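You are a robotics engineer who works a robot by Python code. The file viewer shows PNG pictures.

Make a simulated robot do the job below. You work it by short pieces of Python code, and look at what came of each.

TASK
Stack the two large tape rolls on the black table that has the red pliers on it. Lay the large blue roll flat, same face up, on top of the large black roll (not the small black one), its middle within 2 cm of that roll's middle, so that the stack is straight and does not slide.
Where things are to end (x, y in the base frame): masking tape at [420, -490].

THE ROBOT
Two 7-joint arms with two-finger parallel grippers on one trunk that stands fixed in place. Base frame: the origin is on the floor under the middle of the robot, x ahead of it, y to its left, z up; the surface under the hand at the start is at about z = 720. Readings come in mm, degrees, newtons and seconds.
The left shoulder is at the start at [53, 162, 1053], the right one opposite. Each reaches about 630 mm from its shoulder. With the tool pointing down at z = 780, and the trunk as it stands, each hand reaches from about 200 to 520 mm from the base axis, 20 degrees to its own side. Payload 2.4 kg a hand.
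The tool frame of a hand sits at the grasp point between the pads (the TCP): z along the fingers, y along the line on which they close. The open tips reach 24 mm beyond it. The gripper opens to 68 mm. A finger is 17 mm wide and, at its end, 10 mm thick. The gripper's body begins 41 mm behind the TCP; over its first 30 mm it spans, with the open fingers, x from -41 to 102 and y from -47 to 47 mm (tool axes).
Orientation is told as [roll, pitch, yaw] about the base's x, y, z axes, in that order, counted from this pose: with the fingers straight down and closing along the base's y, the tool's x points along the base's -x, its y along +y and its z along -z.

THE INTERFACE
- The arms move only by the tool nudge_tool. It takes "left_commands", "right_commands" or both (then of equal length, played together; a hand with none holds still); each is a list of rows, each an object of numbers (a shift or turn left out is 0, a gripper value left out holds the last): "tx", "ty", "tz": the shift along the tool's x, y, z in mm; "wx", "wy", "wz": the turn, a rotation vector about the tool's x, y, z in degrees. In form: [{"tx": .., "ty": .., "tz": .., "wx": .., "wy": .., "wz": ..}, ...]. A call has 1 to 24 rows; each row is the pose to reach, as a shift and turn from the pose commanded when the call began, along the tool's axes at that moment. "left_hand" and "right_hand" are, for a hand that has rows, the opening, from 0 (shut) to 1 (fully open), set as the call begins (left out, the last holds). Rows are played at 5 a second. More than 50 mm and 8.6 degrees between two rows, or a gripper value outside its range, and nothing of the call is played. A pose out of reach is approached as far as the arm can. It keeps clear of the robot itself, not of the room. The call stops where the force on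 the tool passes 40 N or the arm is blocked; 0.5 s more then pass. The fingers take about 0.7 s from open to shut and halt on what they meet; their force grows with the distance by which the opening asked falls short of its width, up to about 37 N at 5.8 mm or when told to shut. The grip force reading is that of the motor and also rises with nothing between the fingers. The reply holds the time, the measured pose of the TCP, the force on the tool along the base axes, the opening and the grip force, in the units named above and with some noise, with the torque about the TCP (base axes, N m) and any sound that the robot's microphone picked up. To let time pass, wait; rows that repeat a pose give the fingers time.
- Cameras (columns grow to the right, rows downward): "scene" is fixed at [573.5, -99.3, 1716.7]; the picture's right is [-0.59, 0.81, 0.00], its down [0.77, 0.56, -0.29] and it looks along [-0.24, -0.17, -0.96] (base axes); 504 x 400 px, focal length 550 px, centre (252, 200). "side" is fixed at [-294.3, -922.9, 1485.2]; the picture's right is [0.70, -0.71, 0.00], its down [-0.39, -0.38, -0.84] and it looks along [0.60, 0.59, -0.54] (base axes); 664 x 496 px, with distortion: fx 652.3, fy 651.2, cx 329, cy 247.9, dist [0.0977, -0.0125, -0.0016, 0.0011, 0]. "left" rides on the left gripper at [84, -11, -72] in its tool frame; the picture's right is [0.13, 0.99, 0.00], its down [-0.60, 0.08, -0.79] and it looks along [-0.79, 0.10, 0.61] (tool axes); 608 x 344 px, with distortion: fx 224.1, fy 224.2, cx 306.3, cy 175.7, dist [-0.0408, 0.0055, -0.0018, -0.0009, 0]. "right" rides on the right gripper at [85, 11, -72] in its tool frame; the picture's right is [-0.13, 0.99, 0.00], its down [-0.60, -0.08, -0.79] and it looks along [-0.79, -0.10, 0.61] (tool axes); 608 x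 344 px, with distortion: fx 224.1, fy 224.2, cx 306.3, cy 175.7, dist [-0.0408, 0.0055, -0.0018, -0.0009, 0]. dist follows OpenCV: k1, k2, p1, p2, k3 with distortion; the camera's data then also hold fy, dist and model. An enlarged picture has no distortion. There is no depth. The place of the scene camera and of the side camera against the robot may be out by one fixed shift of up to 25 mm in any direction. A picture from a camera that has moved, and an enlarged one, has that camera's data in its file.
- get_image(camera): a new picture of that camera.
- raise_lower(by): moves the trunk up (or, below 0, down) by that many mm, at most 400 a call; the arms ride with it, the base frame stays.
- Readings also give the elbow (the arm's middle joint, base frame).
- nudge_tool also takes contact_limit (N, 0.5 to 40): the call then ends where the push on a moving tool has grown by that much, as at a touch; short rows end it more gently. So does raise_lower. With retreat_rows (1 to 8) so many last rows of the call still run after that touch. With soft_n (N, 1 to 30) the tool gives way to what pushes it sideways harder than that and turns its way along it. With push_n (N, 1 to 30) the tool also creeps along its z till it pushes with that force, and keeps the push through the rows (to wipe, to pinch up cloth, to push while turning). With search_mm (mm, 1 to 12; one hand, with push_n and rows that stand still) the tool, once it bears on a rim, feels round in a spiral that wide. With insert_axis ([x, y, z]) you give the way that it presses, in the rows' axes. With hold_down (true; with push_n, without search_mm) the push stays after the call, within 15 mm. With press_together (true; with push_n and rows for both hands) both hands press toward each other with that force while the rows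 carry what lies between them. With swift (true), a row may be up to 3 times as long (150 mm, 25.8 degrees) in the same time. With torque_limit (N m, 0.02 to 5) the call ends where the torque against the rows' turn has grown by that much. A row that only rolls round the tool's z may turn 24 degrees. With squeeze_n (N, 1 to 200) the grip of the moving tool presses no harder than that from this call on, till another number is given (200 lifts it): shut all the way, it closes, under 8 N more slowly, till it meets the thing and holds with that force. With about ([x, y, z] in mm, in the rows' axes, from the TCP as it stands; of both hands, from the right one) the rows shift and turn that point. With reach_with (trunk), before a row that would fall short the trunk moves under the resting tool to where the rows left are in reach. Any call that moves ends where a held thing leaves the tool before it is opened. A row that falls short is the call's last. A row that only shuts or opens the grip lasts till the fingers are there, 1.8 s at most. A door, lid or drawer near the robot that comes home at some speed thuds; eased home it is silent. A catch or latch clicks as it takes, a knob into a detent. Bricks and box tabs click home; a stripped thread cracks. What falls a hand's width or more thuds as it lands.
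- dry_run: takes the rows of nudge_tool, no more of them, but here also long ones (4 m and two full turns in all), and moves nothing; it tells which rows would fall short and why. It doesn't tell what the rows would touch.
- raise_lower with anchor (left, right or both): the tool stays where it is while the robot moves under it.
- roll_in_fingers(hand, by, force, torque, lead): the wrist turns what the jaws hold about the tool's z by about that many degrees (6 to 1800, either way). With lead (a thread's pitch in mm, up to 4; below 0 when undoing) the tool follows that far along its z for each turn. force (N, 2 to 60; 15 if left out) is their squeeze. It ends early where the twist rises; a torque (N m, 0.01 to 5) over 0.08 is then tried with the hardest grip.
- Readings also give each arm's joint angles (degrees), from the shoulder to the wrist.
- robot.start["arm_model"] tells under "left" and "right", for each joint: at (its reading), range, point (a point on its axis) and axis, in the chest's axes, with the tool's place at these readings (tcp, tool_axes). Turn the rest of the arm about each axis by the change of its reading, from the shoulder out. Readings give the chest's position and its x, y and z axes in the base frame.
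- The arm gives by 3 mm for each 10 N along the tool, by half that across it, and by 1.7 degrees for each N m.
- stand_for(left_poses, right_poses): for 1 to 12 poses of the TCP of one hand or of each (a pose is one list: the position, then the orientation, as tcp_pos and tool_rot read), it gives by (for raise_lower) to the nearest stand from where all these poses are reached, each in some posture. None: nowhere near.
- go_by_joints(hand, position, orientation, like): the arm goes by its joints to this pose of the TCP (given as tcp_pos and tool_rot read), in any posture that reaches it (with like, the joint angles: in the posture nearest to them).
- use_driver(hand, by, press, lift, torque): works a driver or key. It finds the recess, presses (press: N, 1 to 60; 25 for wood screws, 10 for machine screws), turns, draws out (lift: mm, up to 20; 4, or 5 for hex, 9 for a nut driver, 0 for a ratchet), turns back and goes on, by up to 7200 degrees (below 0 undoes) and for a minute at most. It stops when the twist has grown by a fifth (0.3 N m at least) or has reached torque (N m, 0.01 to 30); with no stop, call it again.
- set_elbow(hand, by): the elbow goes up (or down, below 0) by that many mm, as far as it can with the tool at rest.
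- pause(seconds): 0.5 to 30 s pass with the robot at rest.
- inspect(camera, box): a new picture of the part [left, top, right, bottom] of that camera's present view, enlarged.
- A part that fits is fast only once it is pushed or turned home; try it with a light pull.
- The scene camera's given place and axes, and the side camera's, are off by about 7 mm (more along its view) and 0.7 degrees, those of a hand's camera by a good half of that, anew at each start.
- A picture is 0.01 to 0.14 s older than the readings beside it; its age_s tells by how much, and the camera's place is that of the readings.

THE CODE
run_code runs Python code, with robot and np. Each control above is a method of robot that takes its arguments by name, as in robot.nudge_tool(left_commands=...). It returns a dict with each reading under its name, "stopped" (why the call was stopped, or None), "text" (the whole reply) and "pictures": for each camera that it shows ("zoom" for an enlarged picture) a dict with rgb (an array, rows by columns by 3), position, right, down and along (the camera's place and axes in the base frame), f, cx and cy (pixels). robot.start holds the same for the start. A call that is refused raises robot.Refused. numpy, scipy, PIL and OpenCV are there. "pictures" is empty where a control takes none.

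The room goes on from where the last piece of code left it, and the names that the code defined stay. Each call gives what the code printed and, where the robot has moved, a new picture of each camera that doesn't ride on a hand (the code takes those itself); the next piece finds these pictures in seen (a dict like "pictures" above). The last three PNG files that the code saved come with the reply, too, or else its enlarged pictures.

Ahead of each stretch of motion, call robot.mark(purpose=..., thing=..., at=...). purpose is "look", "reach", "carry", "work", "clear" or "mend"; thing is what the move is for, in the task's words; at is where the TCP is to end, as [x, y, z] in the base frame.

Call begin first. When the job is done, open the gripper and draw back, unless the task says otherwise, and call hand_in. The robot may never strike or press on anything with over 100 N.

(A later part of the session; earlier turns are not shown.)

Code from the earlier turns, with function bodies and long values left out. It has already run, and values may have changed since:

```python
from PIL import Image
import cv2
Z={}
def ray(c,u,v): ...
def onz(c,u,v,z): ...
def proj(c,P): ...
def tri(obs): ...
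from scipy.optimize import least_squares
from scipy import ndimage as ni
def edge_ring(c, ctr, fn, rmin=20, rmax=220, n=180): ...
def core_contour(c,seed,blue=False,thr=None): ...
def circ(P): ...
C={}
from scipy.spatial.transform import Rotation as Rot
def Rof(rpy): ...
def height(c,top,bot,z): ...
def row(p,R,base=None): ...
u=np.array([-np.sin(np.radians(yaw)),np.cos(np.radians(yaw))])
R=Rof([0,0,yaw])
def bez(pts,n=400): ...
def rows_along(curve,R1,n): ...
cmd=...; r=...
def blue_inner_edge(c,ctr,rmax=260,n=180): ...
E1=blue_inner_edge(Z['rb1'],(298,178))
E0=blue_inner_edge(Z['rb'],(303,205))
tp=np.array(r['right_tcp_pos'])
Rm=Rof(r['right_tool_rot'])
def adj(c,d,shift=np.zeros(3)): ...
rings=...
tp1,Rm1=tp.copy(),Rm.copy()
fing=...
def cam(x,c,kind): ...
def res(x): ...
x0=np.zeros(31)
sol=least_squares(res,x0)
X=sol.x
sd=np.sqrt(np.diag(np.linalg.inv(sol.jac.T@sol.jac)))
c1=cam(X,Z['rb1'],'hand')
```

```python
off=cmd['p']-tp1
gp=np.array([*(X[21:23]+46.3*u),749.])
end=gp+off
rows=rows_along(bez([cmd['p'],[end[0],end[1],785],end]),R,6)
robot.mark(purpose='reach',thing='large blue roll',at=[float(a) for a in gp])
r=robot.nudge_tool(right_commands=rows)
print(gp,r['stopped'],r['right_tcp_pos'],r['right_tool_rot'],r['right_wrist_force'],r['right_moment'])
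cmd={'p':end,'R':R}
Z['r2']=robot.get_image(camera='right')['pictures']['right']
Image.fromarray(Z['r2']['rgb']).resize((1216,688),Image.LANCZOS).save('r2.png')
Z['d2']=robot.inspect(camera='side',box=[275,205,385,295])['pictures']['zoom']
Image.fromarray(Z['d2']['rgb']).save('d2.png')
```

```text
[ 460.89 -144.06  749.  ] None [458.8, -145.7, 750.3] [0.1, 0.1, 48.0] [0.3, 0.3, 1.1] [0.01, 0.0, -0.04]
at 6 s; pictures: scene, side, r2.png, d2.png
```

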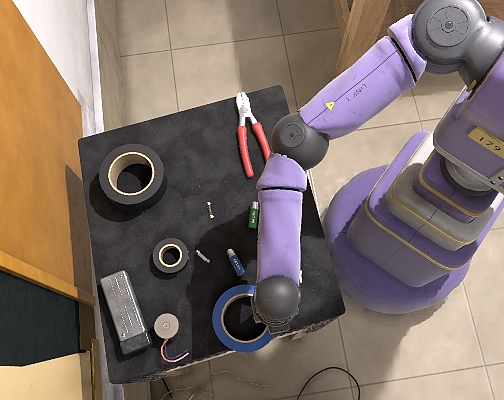

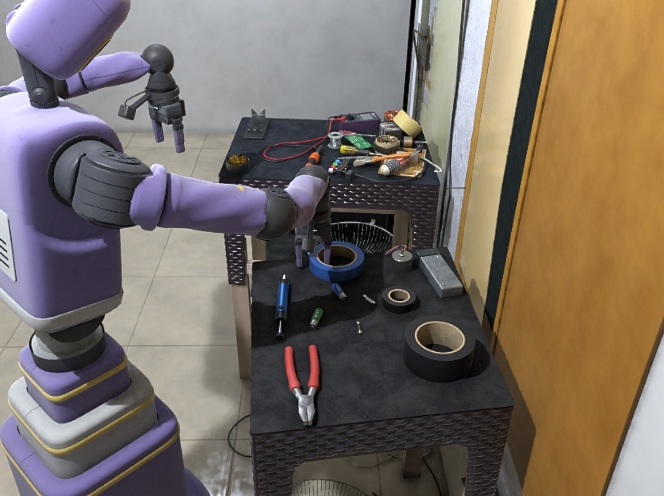

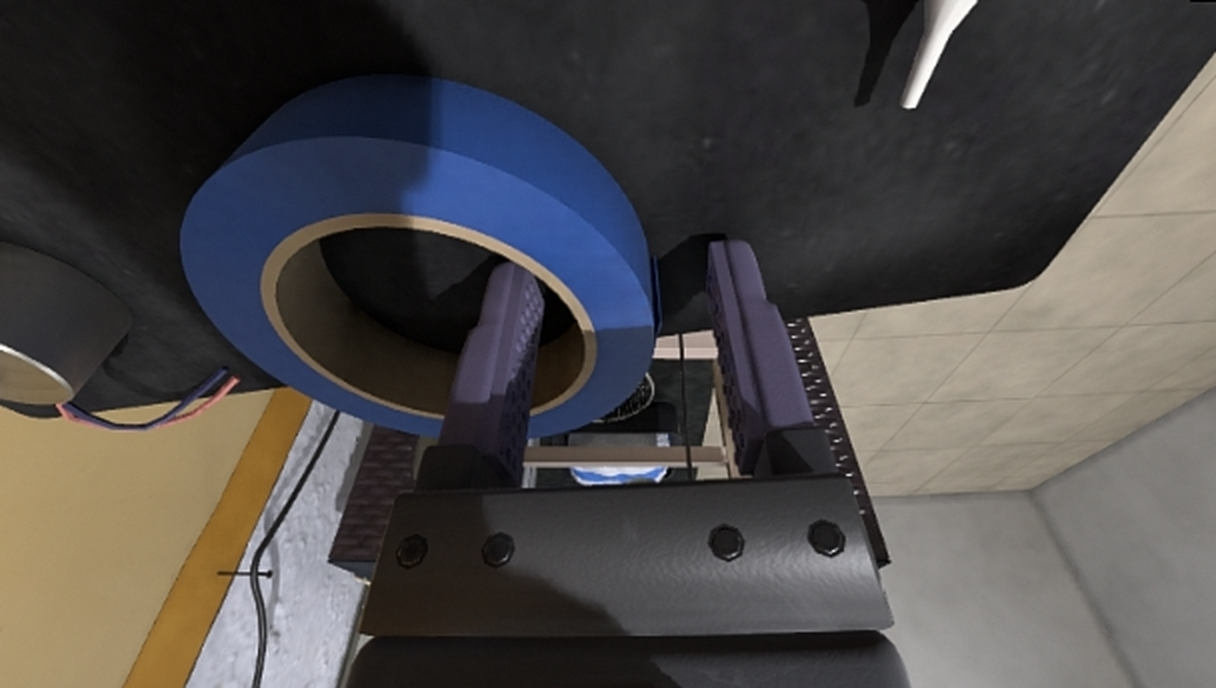

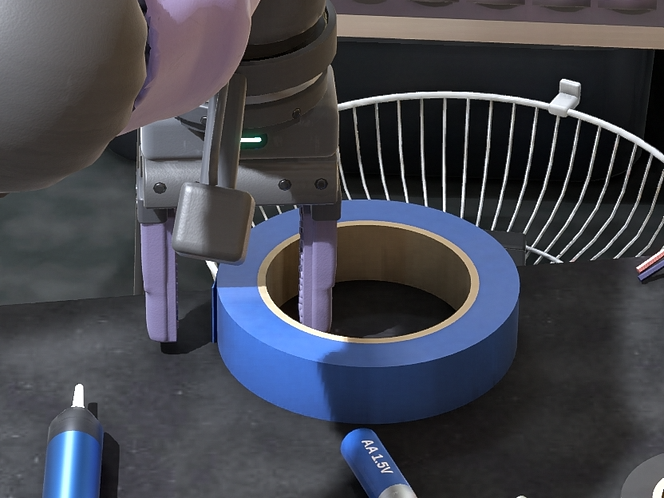

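```python
robot.mark(purpose='reach',thing='large blue roll',at=[float(a) for a in r['right_tcp_pos']])
r=robot.nudge_tool(right_commands=[{'tx':0.0}],right_hand=0.0)
print(r['text'])
Z['r3']=robot.inspect(camera='right',box=[80,30,340,225])['pictures']['zoom']
Image.fromarray(Z['r3']['rgb']).save('r3.png')
Z['d3']=robot.inspect(camera='side',box=[275,205,385,295])['pictures']['zoom']
Image.fromarray(Z['d3']['rgb']).save('d3.png')
c=cam(X,Z['r3'],'hand')
E=blue_inner_edge(c,proj(c,X[21:24])[0])
for z in [744,745.3,747]: print(z,len(E),circ(onz(c,*E.T,z)))
c=cam(X,Z['d3'],'side')
E=blue_inner_edge(c,proj(c,X[21:24])[0]);print(len(E),circ(onz(c,*E.T,X[23])))
```

```text
t: 6.5
left_tcp_pos: [406.4, 253.2, 900.6]
left_tool_rot: [-0.1, 0.0, 0.0]
left_wrist_force: [-0.2, -0.4, -0.7]
left_mean force: [0.02, 0.07, 0.1]
left_moment: [0.0, 0.0, 0.01]
left_width: 68.0
left_gripper_force: 0.0
left_joint angles: [86.8, 56.8, -70.9, 91.1, 84.0, -99.8, 32.9]
left_elbow: [205.5, 350.3, 1033.3]
right_tcp_pos: [458.4, -144.1, 751.2]
right_tool_rot: [0.1, 0.2, 48.0]
right_wrist_force: [-0.6, 0.2, -0.1]
right_mean force: [-0.04, -0.14, -0.03]
right_moment: [-0.04, -0.03, -0.02]
right_width: 18.0
right_gripper_force: 36.8
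right_joint angles: [74.0, 26.4, -79.1, 61.0, 71.3, -79.7, -13.8]
right_elbow: [263.0, -246.4, 966.0]
right joints allow a turn about the tool's z of: [190.0, -160.0]
trunk travel left (down, up): [-268.0, 581.0]
chest position: [39.3, 0.5, 1054.9]
chest axes: [[0.9902, -0.0001, -0.1399], [0.0, 1.0, -0.0007], [0.1399, 0.0007, 0.9902]]
744 137 [ 494.06 -174.1    41.66    0.07]
745.3 137 [ 492.34 -174.55   40.92    0.07]
747 137 [ 490.08 -175.13   39.96    0.07]
151 [ 492.59 -175.17   40.96    0.17]
at 7 s; pictures: scene, side, r3.png, d3.png
```

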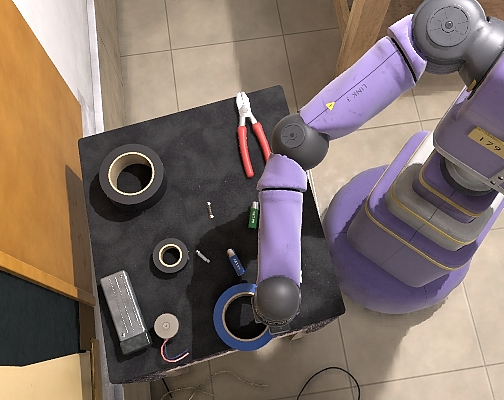

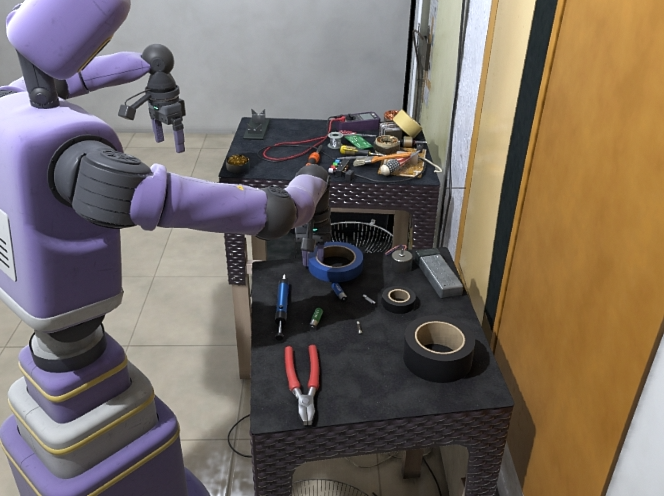

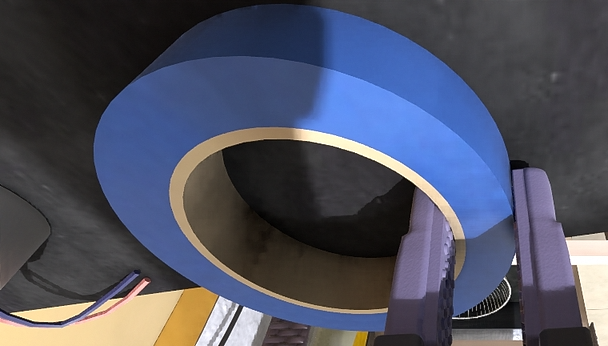

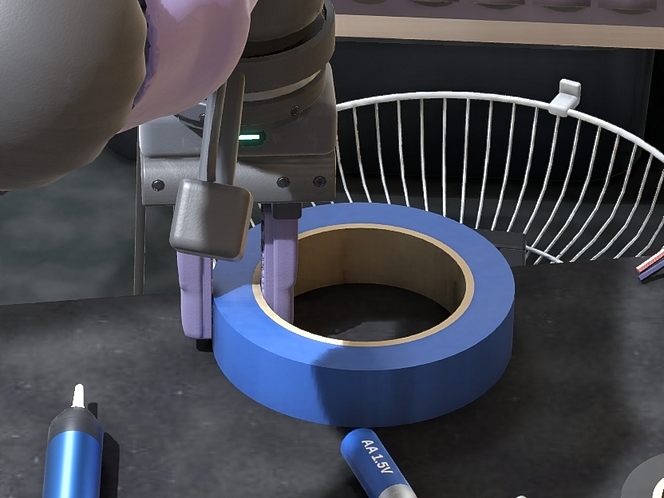

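```python
tg=np.array([458.6,-144.8,750.8]);hold=tg[:2]-np.array([492.5,-174.9])
off=cmd['p']-tg
place=np.array([*(np.array([416,-488.7])+hold),798.5])
end=place+[0,0,17]+off
p0=cmd['p']
cv=bez([p0,[p0[0],p0[1],875],[end[0],end[1],880],end])
print(cv[::40])
rows=rows_along(cv,R,16)
d=robot.dry_run(right_commands=rows+[row(end-[0,0,22],R)]);print(d['text'])
if 'every row' in d['text']:
    robot.mark(purpose='carry',thing='large blue roll',at=[float(a) for a in place])
    r=robot.nudge_tool(right_commands=rows)
    print(r['text'],r['stopped'])
    cmd={'p':end,'R':R}
    Z['r4']=robot.inspect(camera='right',box=[60,0,380,235])['pictures']['zoom']
    Z['d4']=robot.inspect(camera='side',box=[375,275,505,392])['pictures']['zoom']
    Z['s4']=robot.inspect(camera='scene',box=[80,125,180,225])['pictures']['zoom']
    for k in ['r4','d4','s4']: Image.fromarray(Z[k]['rgb']).save(k+'.png')
```

```text
[[ 461.32 -145.14  751.7 ]
 [ 459.17 -153.97  785.27]
 [ 453.33 -177.93  812.  ]
 [ 444.73 -213.22  832.2 ]
 [ 434.28 -256.05  846.17]
 [ 422.93 -302.63  854.2 ]
 [ 411.58 -349.16  856.61]
 [ 401.18 -391.85  853.68]
 [ 392.63 -426.91  845.72]
 [ 386.87 -450.53  833.04]]
every row is in reach
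t: 10.7
left_tcp_pos: [405.7, 251.9, 899.6]
left_tool_rot: [-0.1, 0.0, 0.0]
left_wrist_force: [-0.5, -0.1, 0.1]
left_moment: [0.0, 0.0, 0.01]
left_width: 68.0
left_gripper_force: 0.0
left_joint angles: [86.8, 56.7, -70.9, 90.9, 84.0, -99.8, 32.8]
left_elbow: [205.5, 350.3, 1033.3]
right_tcp_pos: [382.3, -459.3, 814.4]
right_tool_rot: [0.2, 0.2, 48.0]
right_wrist_force: [0.1, -0.2, -1.0]
right_moment: [0.06, 0.01, -0.01]
right_width: 18.0
right_gripper_force: 36.5
right_joint angles: [76.2, 62.8, -70.9, 45.5, 83.2, -83.1, -66.5]
right_elbow: [177.8, -363.1, 1011.6]
right joints allow a turn about the tool's z of: [240.0, -100.0]
trunk travel left (down, up): [-268.0, 581.0]
chest position: [38.9, -0.5, 1056.2]
chest axes: [[0.9903, 0.0001, -0.1393], [0.0, 1.0, 0.001], [0.1393, -0.0009, 0.9903]] None
at 11 s; pictures: scene, side, r4.png, d4.png, s4.png
```

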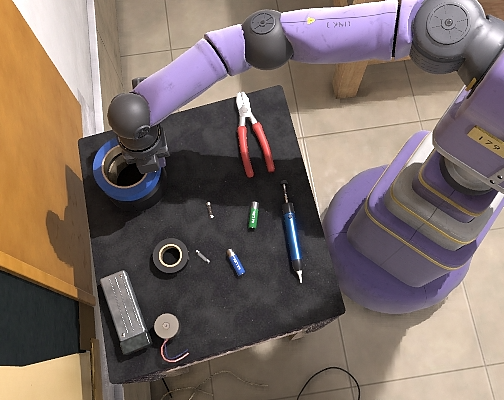

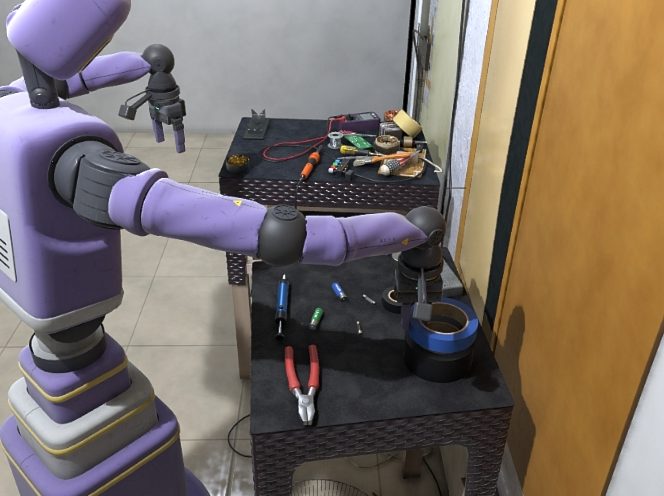

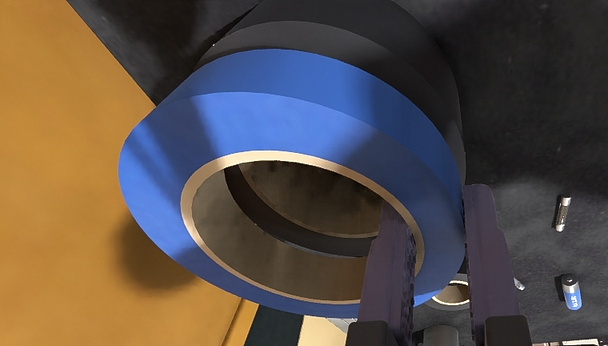

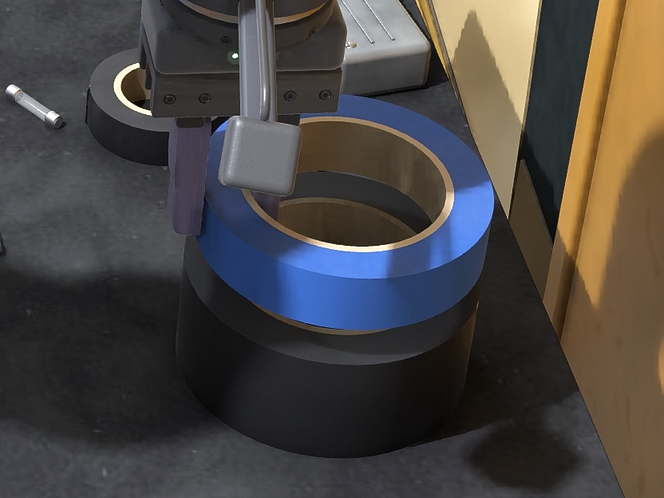

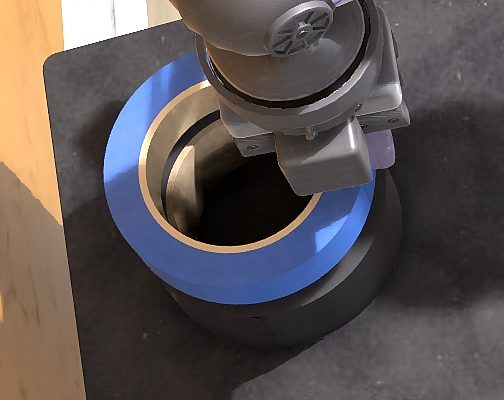

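```python
for k,kind in [('r4','hand'),('d4','side'),('s4','scene')]:
    c=cam(X,Z[k],kind);E=blue_inner_edge(c,proj(c,[416,-489,809])[0])
    for z in [807,809,811]:
        P=onz(c,*E.T,z);q=circ(P)
        for _ in range(3):
            e=abs(np.hypot(*(P[:,:2]-q[:2]).T)-q[2]);P=P[e<max(2*q[3],.3)];q=circ(P)
        print(k,z,len(P),q)
for k,kind in [('sk','scene'),('dk','side')]: print(k,circ(onz(cam(X,Z[k],kind),*C[k].T,X[27])))
```

```text
r4 807 47 [ 417.64 -488.77   41.34    0.08]
r4 809 47 [ 415.   -489.45   40.22    0.08]
r4 811 47 [ 412.36 -490.13   39.09    0.08]
d4 807 75 [ 418.26 -487.98   41.02    0.1 ]
d4 809 74 [ 416.09 -489.35   40.9     0.09]
d4 811 76 [ 413.89 -490.67   40.78    0.1 ]
s4 807 107 [ 416.48 -489.77   41.05    0.1 ]
s4 809 109 [ 416.79 -488.91   40.95    0.11]
s4 811 107 [ 417.12 -488.08   40.86    0.1 ]
sk [ 415.33 -488.32   40.71    0.12]
dk [ 415.3  -488.39   40.62    0.13]
at 11 s; pictures: none, as the robot has not moved
```

```python
rows=[row(cmd['p']+[-.5*min(1,d/10),.4*min(1,d/10),-d],R) for d in [4,8.5,12,14,15.2,16.2,17.2,18.2,19.2,20.2,21.2]]
robot.mark(purpose='carry',thing='large blue roll',at=[381.8,-458.9,798.5])
r=robot.nudge_tool(right_commands=rows,contact_limit=3)
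print(r['text'],r['stopped'])
Z['d5']=robot.inspect(camera='side',box=[375,275,505,392])['pictures']['zoom']
Z['r5']=robot.inspect(camera='right',box=[60,0,380,235])['pictures']['zoom']
for k in ['d5','r5']: Image.fromarray(Z[k]['rgb']).save(k+'.png')
```

```text
t: 13.1
left_tcp_pos: [405.7, 252.0, 899.6]
left_tool_rot: [-0.1, 0.0, 0.0]
left_wrist_force: [-0.5, -0.8, 0.4]
left_moment: [0.0, -0.02, -0.04]
left_width: 68.0
left_gripper_force: 0.1
left_joint angles: [86.8, 56.6, -70.9, 90.9, 84.0, -99.8, 32.7]
left_elbow: [205.7, 347.0, 1035.5]
right_tcp_pos: [381.3, -460.2, 799.5]
right_tool_rot: [0.0, 0.1, 48.2]
right_wrist_force: [0.4, 0.0, 0.6]
right_moment: [0.05, -0.01, -0.02]
right_width: 18.0
right_gripper_force: 37.0
right_joint angles: [73.8, 61.4, -70.5, 43.1, 83.5, -80.4, -67.7]
right_elbow: [184.1, -359.8, 1003.7]
right joints allow a turn about the tool's z of: [240.0, -100.0]
trunk travel left (down, up): [-269.0, 581.0]
chest position: [38.8, -0.3, 1056.2]
chest axes: [[0.9903, 0.0001, -0.1391], [0.0, 1.0, 0.0008], [0.1391, -0.0007, 0.9903]]
stopped in row 10 (right hand): the force on the tool changed by as much as was asked; the commanded pose now lies on the row's line, as far along as the tool got stopped in row 10 (right hand): the force on the tool changed by as much as was asked; the commanded pose now lies on the row's line, as far along as the tool got
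at 13 s; pictures: scene, side, d5.png, r5.png
```

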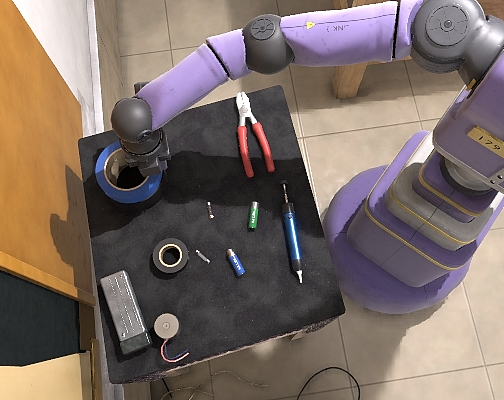

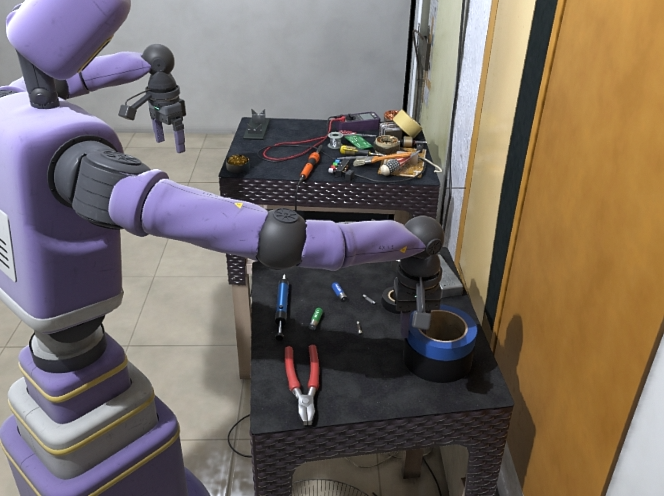

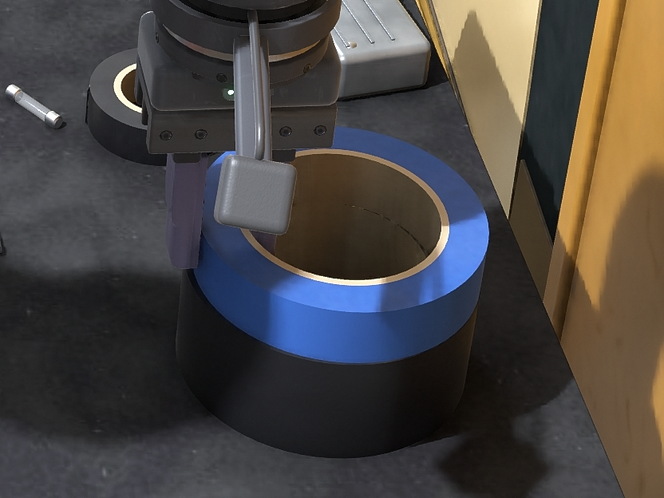

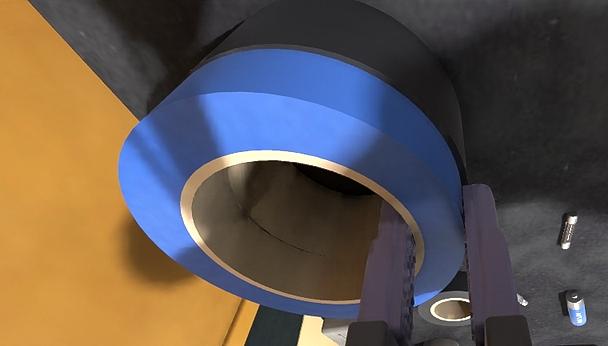

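```python
cmd={'p':np.array(r['right_tcp_pos'],float),'R':R}
p0=cmd['p'];end=np.array([310.,-385,920])
rows=rows_along(bez([p0,p0+[0,0,70],p0+[0,0,110],end]),R,10)
d=robot.dry_run(right_commands=rows);print(d['text'])
if 'every row' in d['text']:
    robot.mark(purpose='clear',thing='large blue roll',at=[float(a) for a in end])
    r=robot.nudge_tool(right_commands=[{'tz':0.0}],right_hand=0.85)
    print(r['right_width'],r['stopped'])
    if r['right_width']>40:
        r=robot.nudge_tool(right_commands=rows)
        print(r['text'],r['stopped'])
Z['d6']=robot.inspect(camera='side',box=[380,290,500,392])['pictures']['zoom']
Z['s6']=robot.inspect(camera='scene',box=[80,125,180,225])['pictures']['zoom']
for k,kind in [('d6','side'),('s6','scene')]:
    Image.fromarray(Z[k]['rgb']).save(k+'.png')
    c=cam(X,Z[k],kind);E=blue_inner_edge(c,proj(c,[416,-489,793])[0])
    print(k,len(E),circ(onz(c,*E.T,793.2)))
```

```text
every row is in reach
57.9 None
t: 17.2
left_tcp_pos: [405.5, 252.1, 899.6]
left_tool_rot: [-0.1, 0.0, 0.0]
left_wrist_force: [0.2, -0.4, 0.9]
left_moment: [0.02, 0.0, 0.0]
left_width: 68.0
left_gripper_force: 0.0
left_joint angles: [86.8, 56.5, -71.0, 90.7, 83.9, -99.7, 32.7]
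left_elbow: [205.7, 347.0, 1035.5]
right_tcp_pos: [309.1, -385.1, 920.9]
right_tool_rot: [0.1, 0.1, 48.2]
right_wrist_force: [-0.1, 0.7, -0.5]
right_moment: [0.0, -0.01, -0.01]
right_width: 57.9
right_gripper_force: 0.0
right_joint angles: [80.6, 88.2, -64.4, 99.5, 90.8, -98.4, -36.8]
right_elbow: [85.1, -400.2, 1057.7]
right joints allow a turn about the tool's z of: [200.0, -130.0]
trunk travel left (down, up): [-269.0, 581.0]
chest position: [37.5, -1.7, 1055.3]
chest axes: [[0.9904, 0.0001, -0.1385], [0.0, 1.0, 0.0008], [0.1385, -0.0008, 0.9904]] None
d6 168 [ 415.66 -489.08   40.94    0.16]
s6 144 [ 415.99 -488.82   41.04    0.12]
at 17 s; pictures: scene, side, d6.png, s6.png
```

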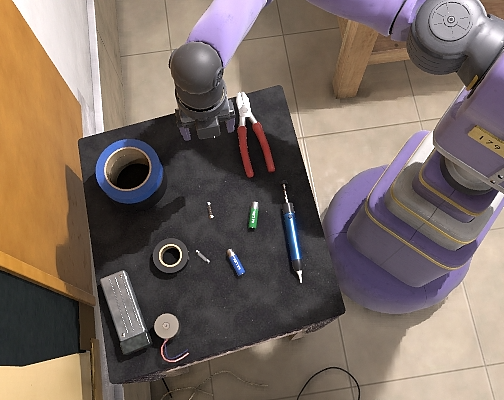

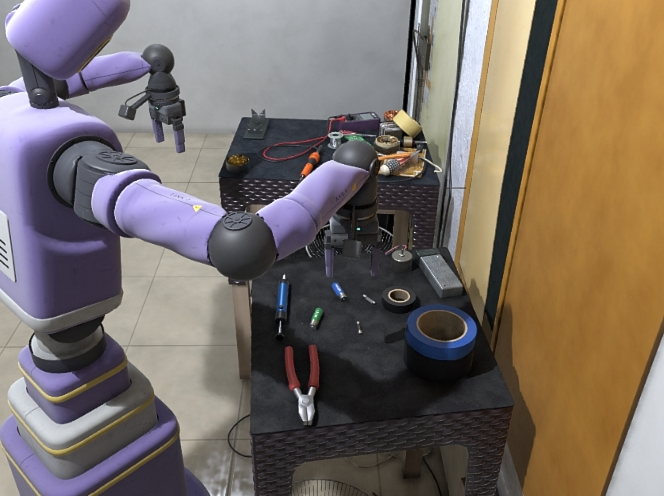

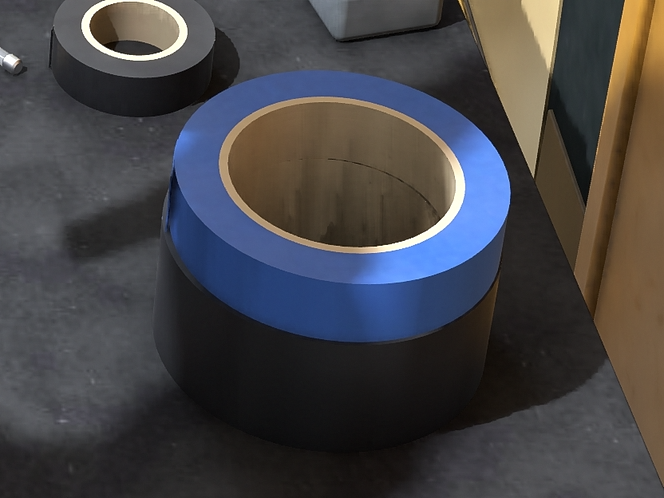

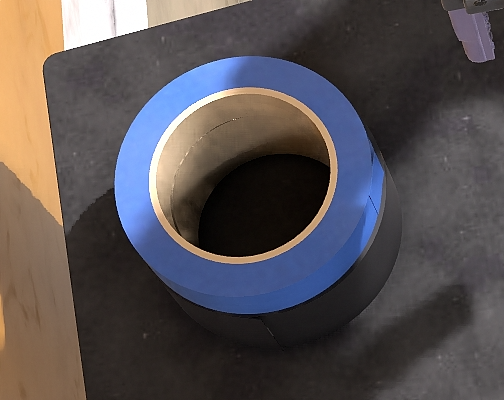

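Request:
hand_in()

```text
Handed in.
```

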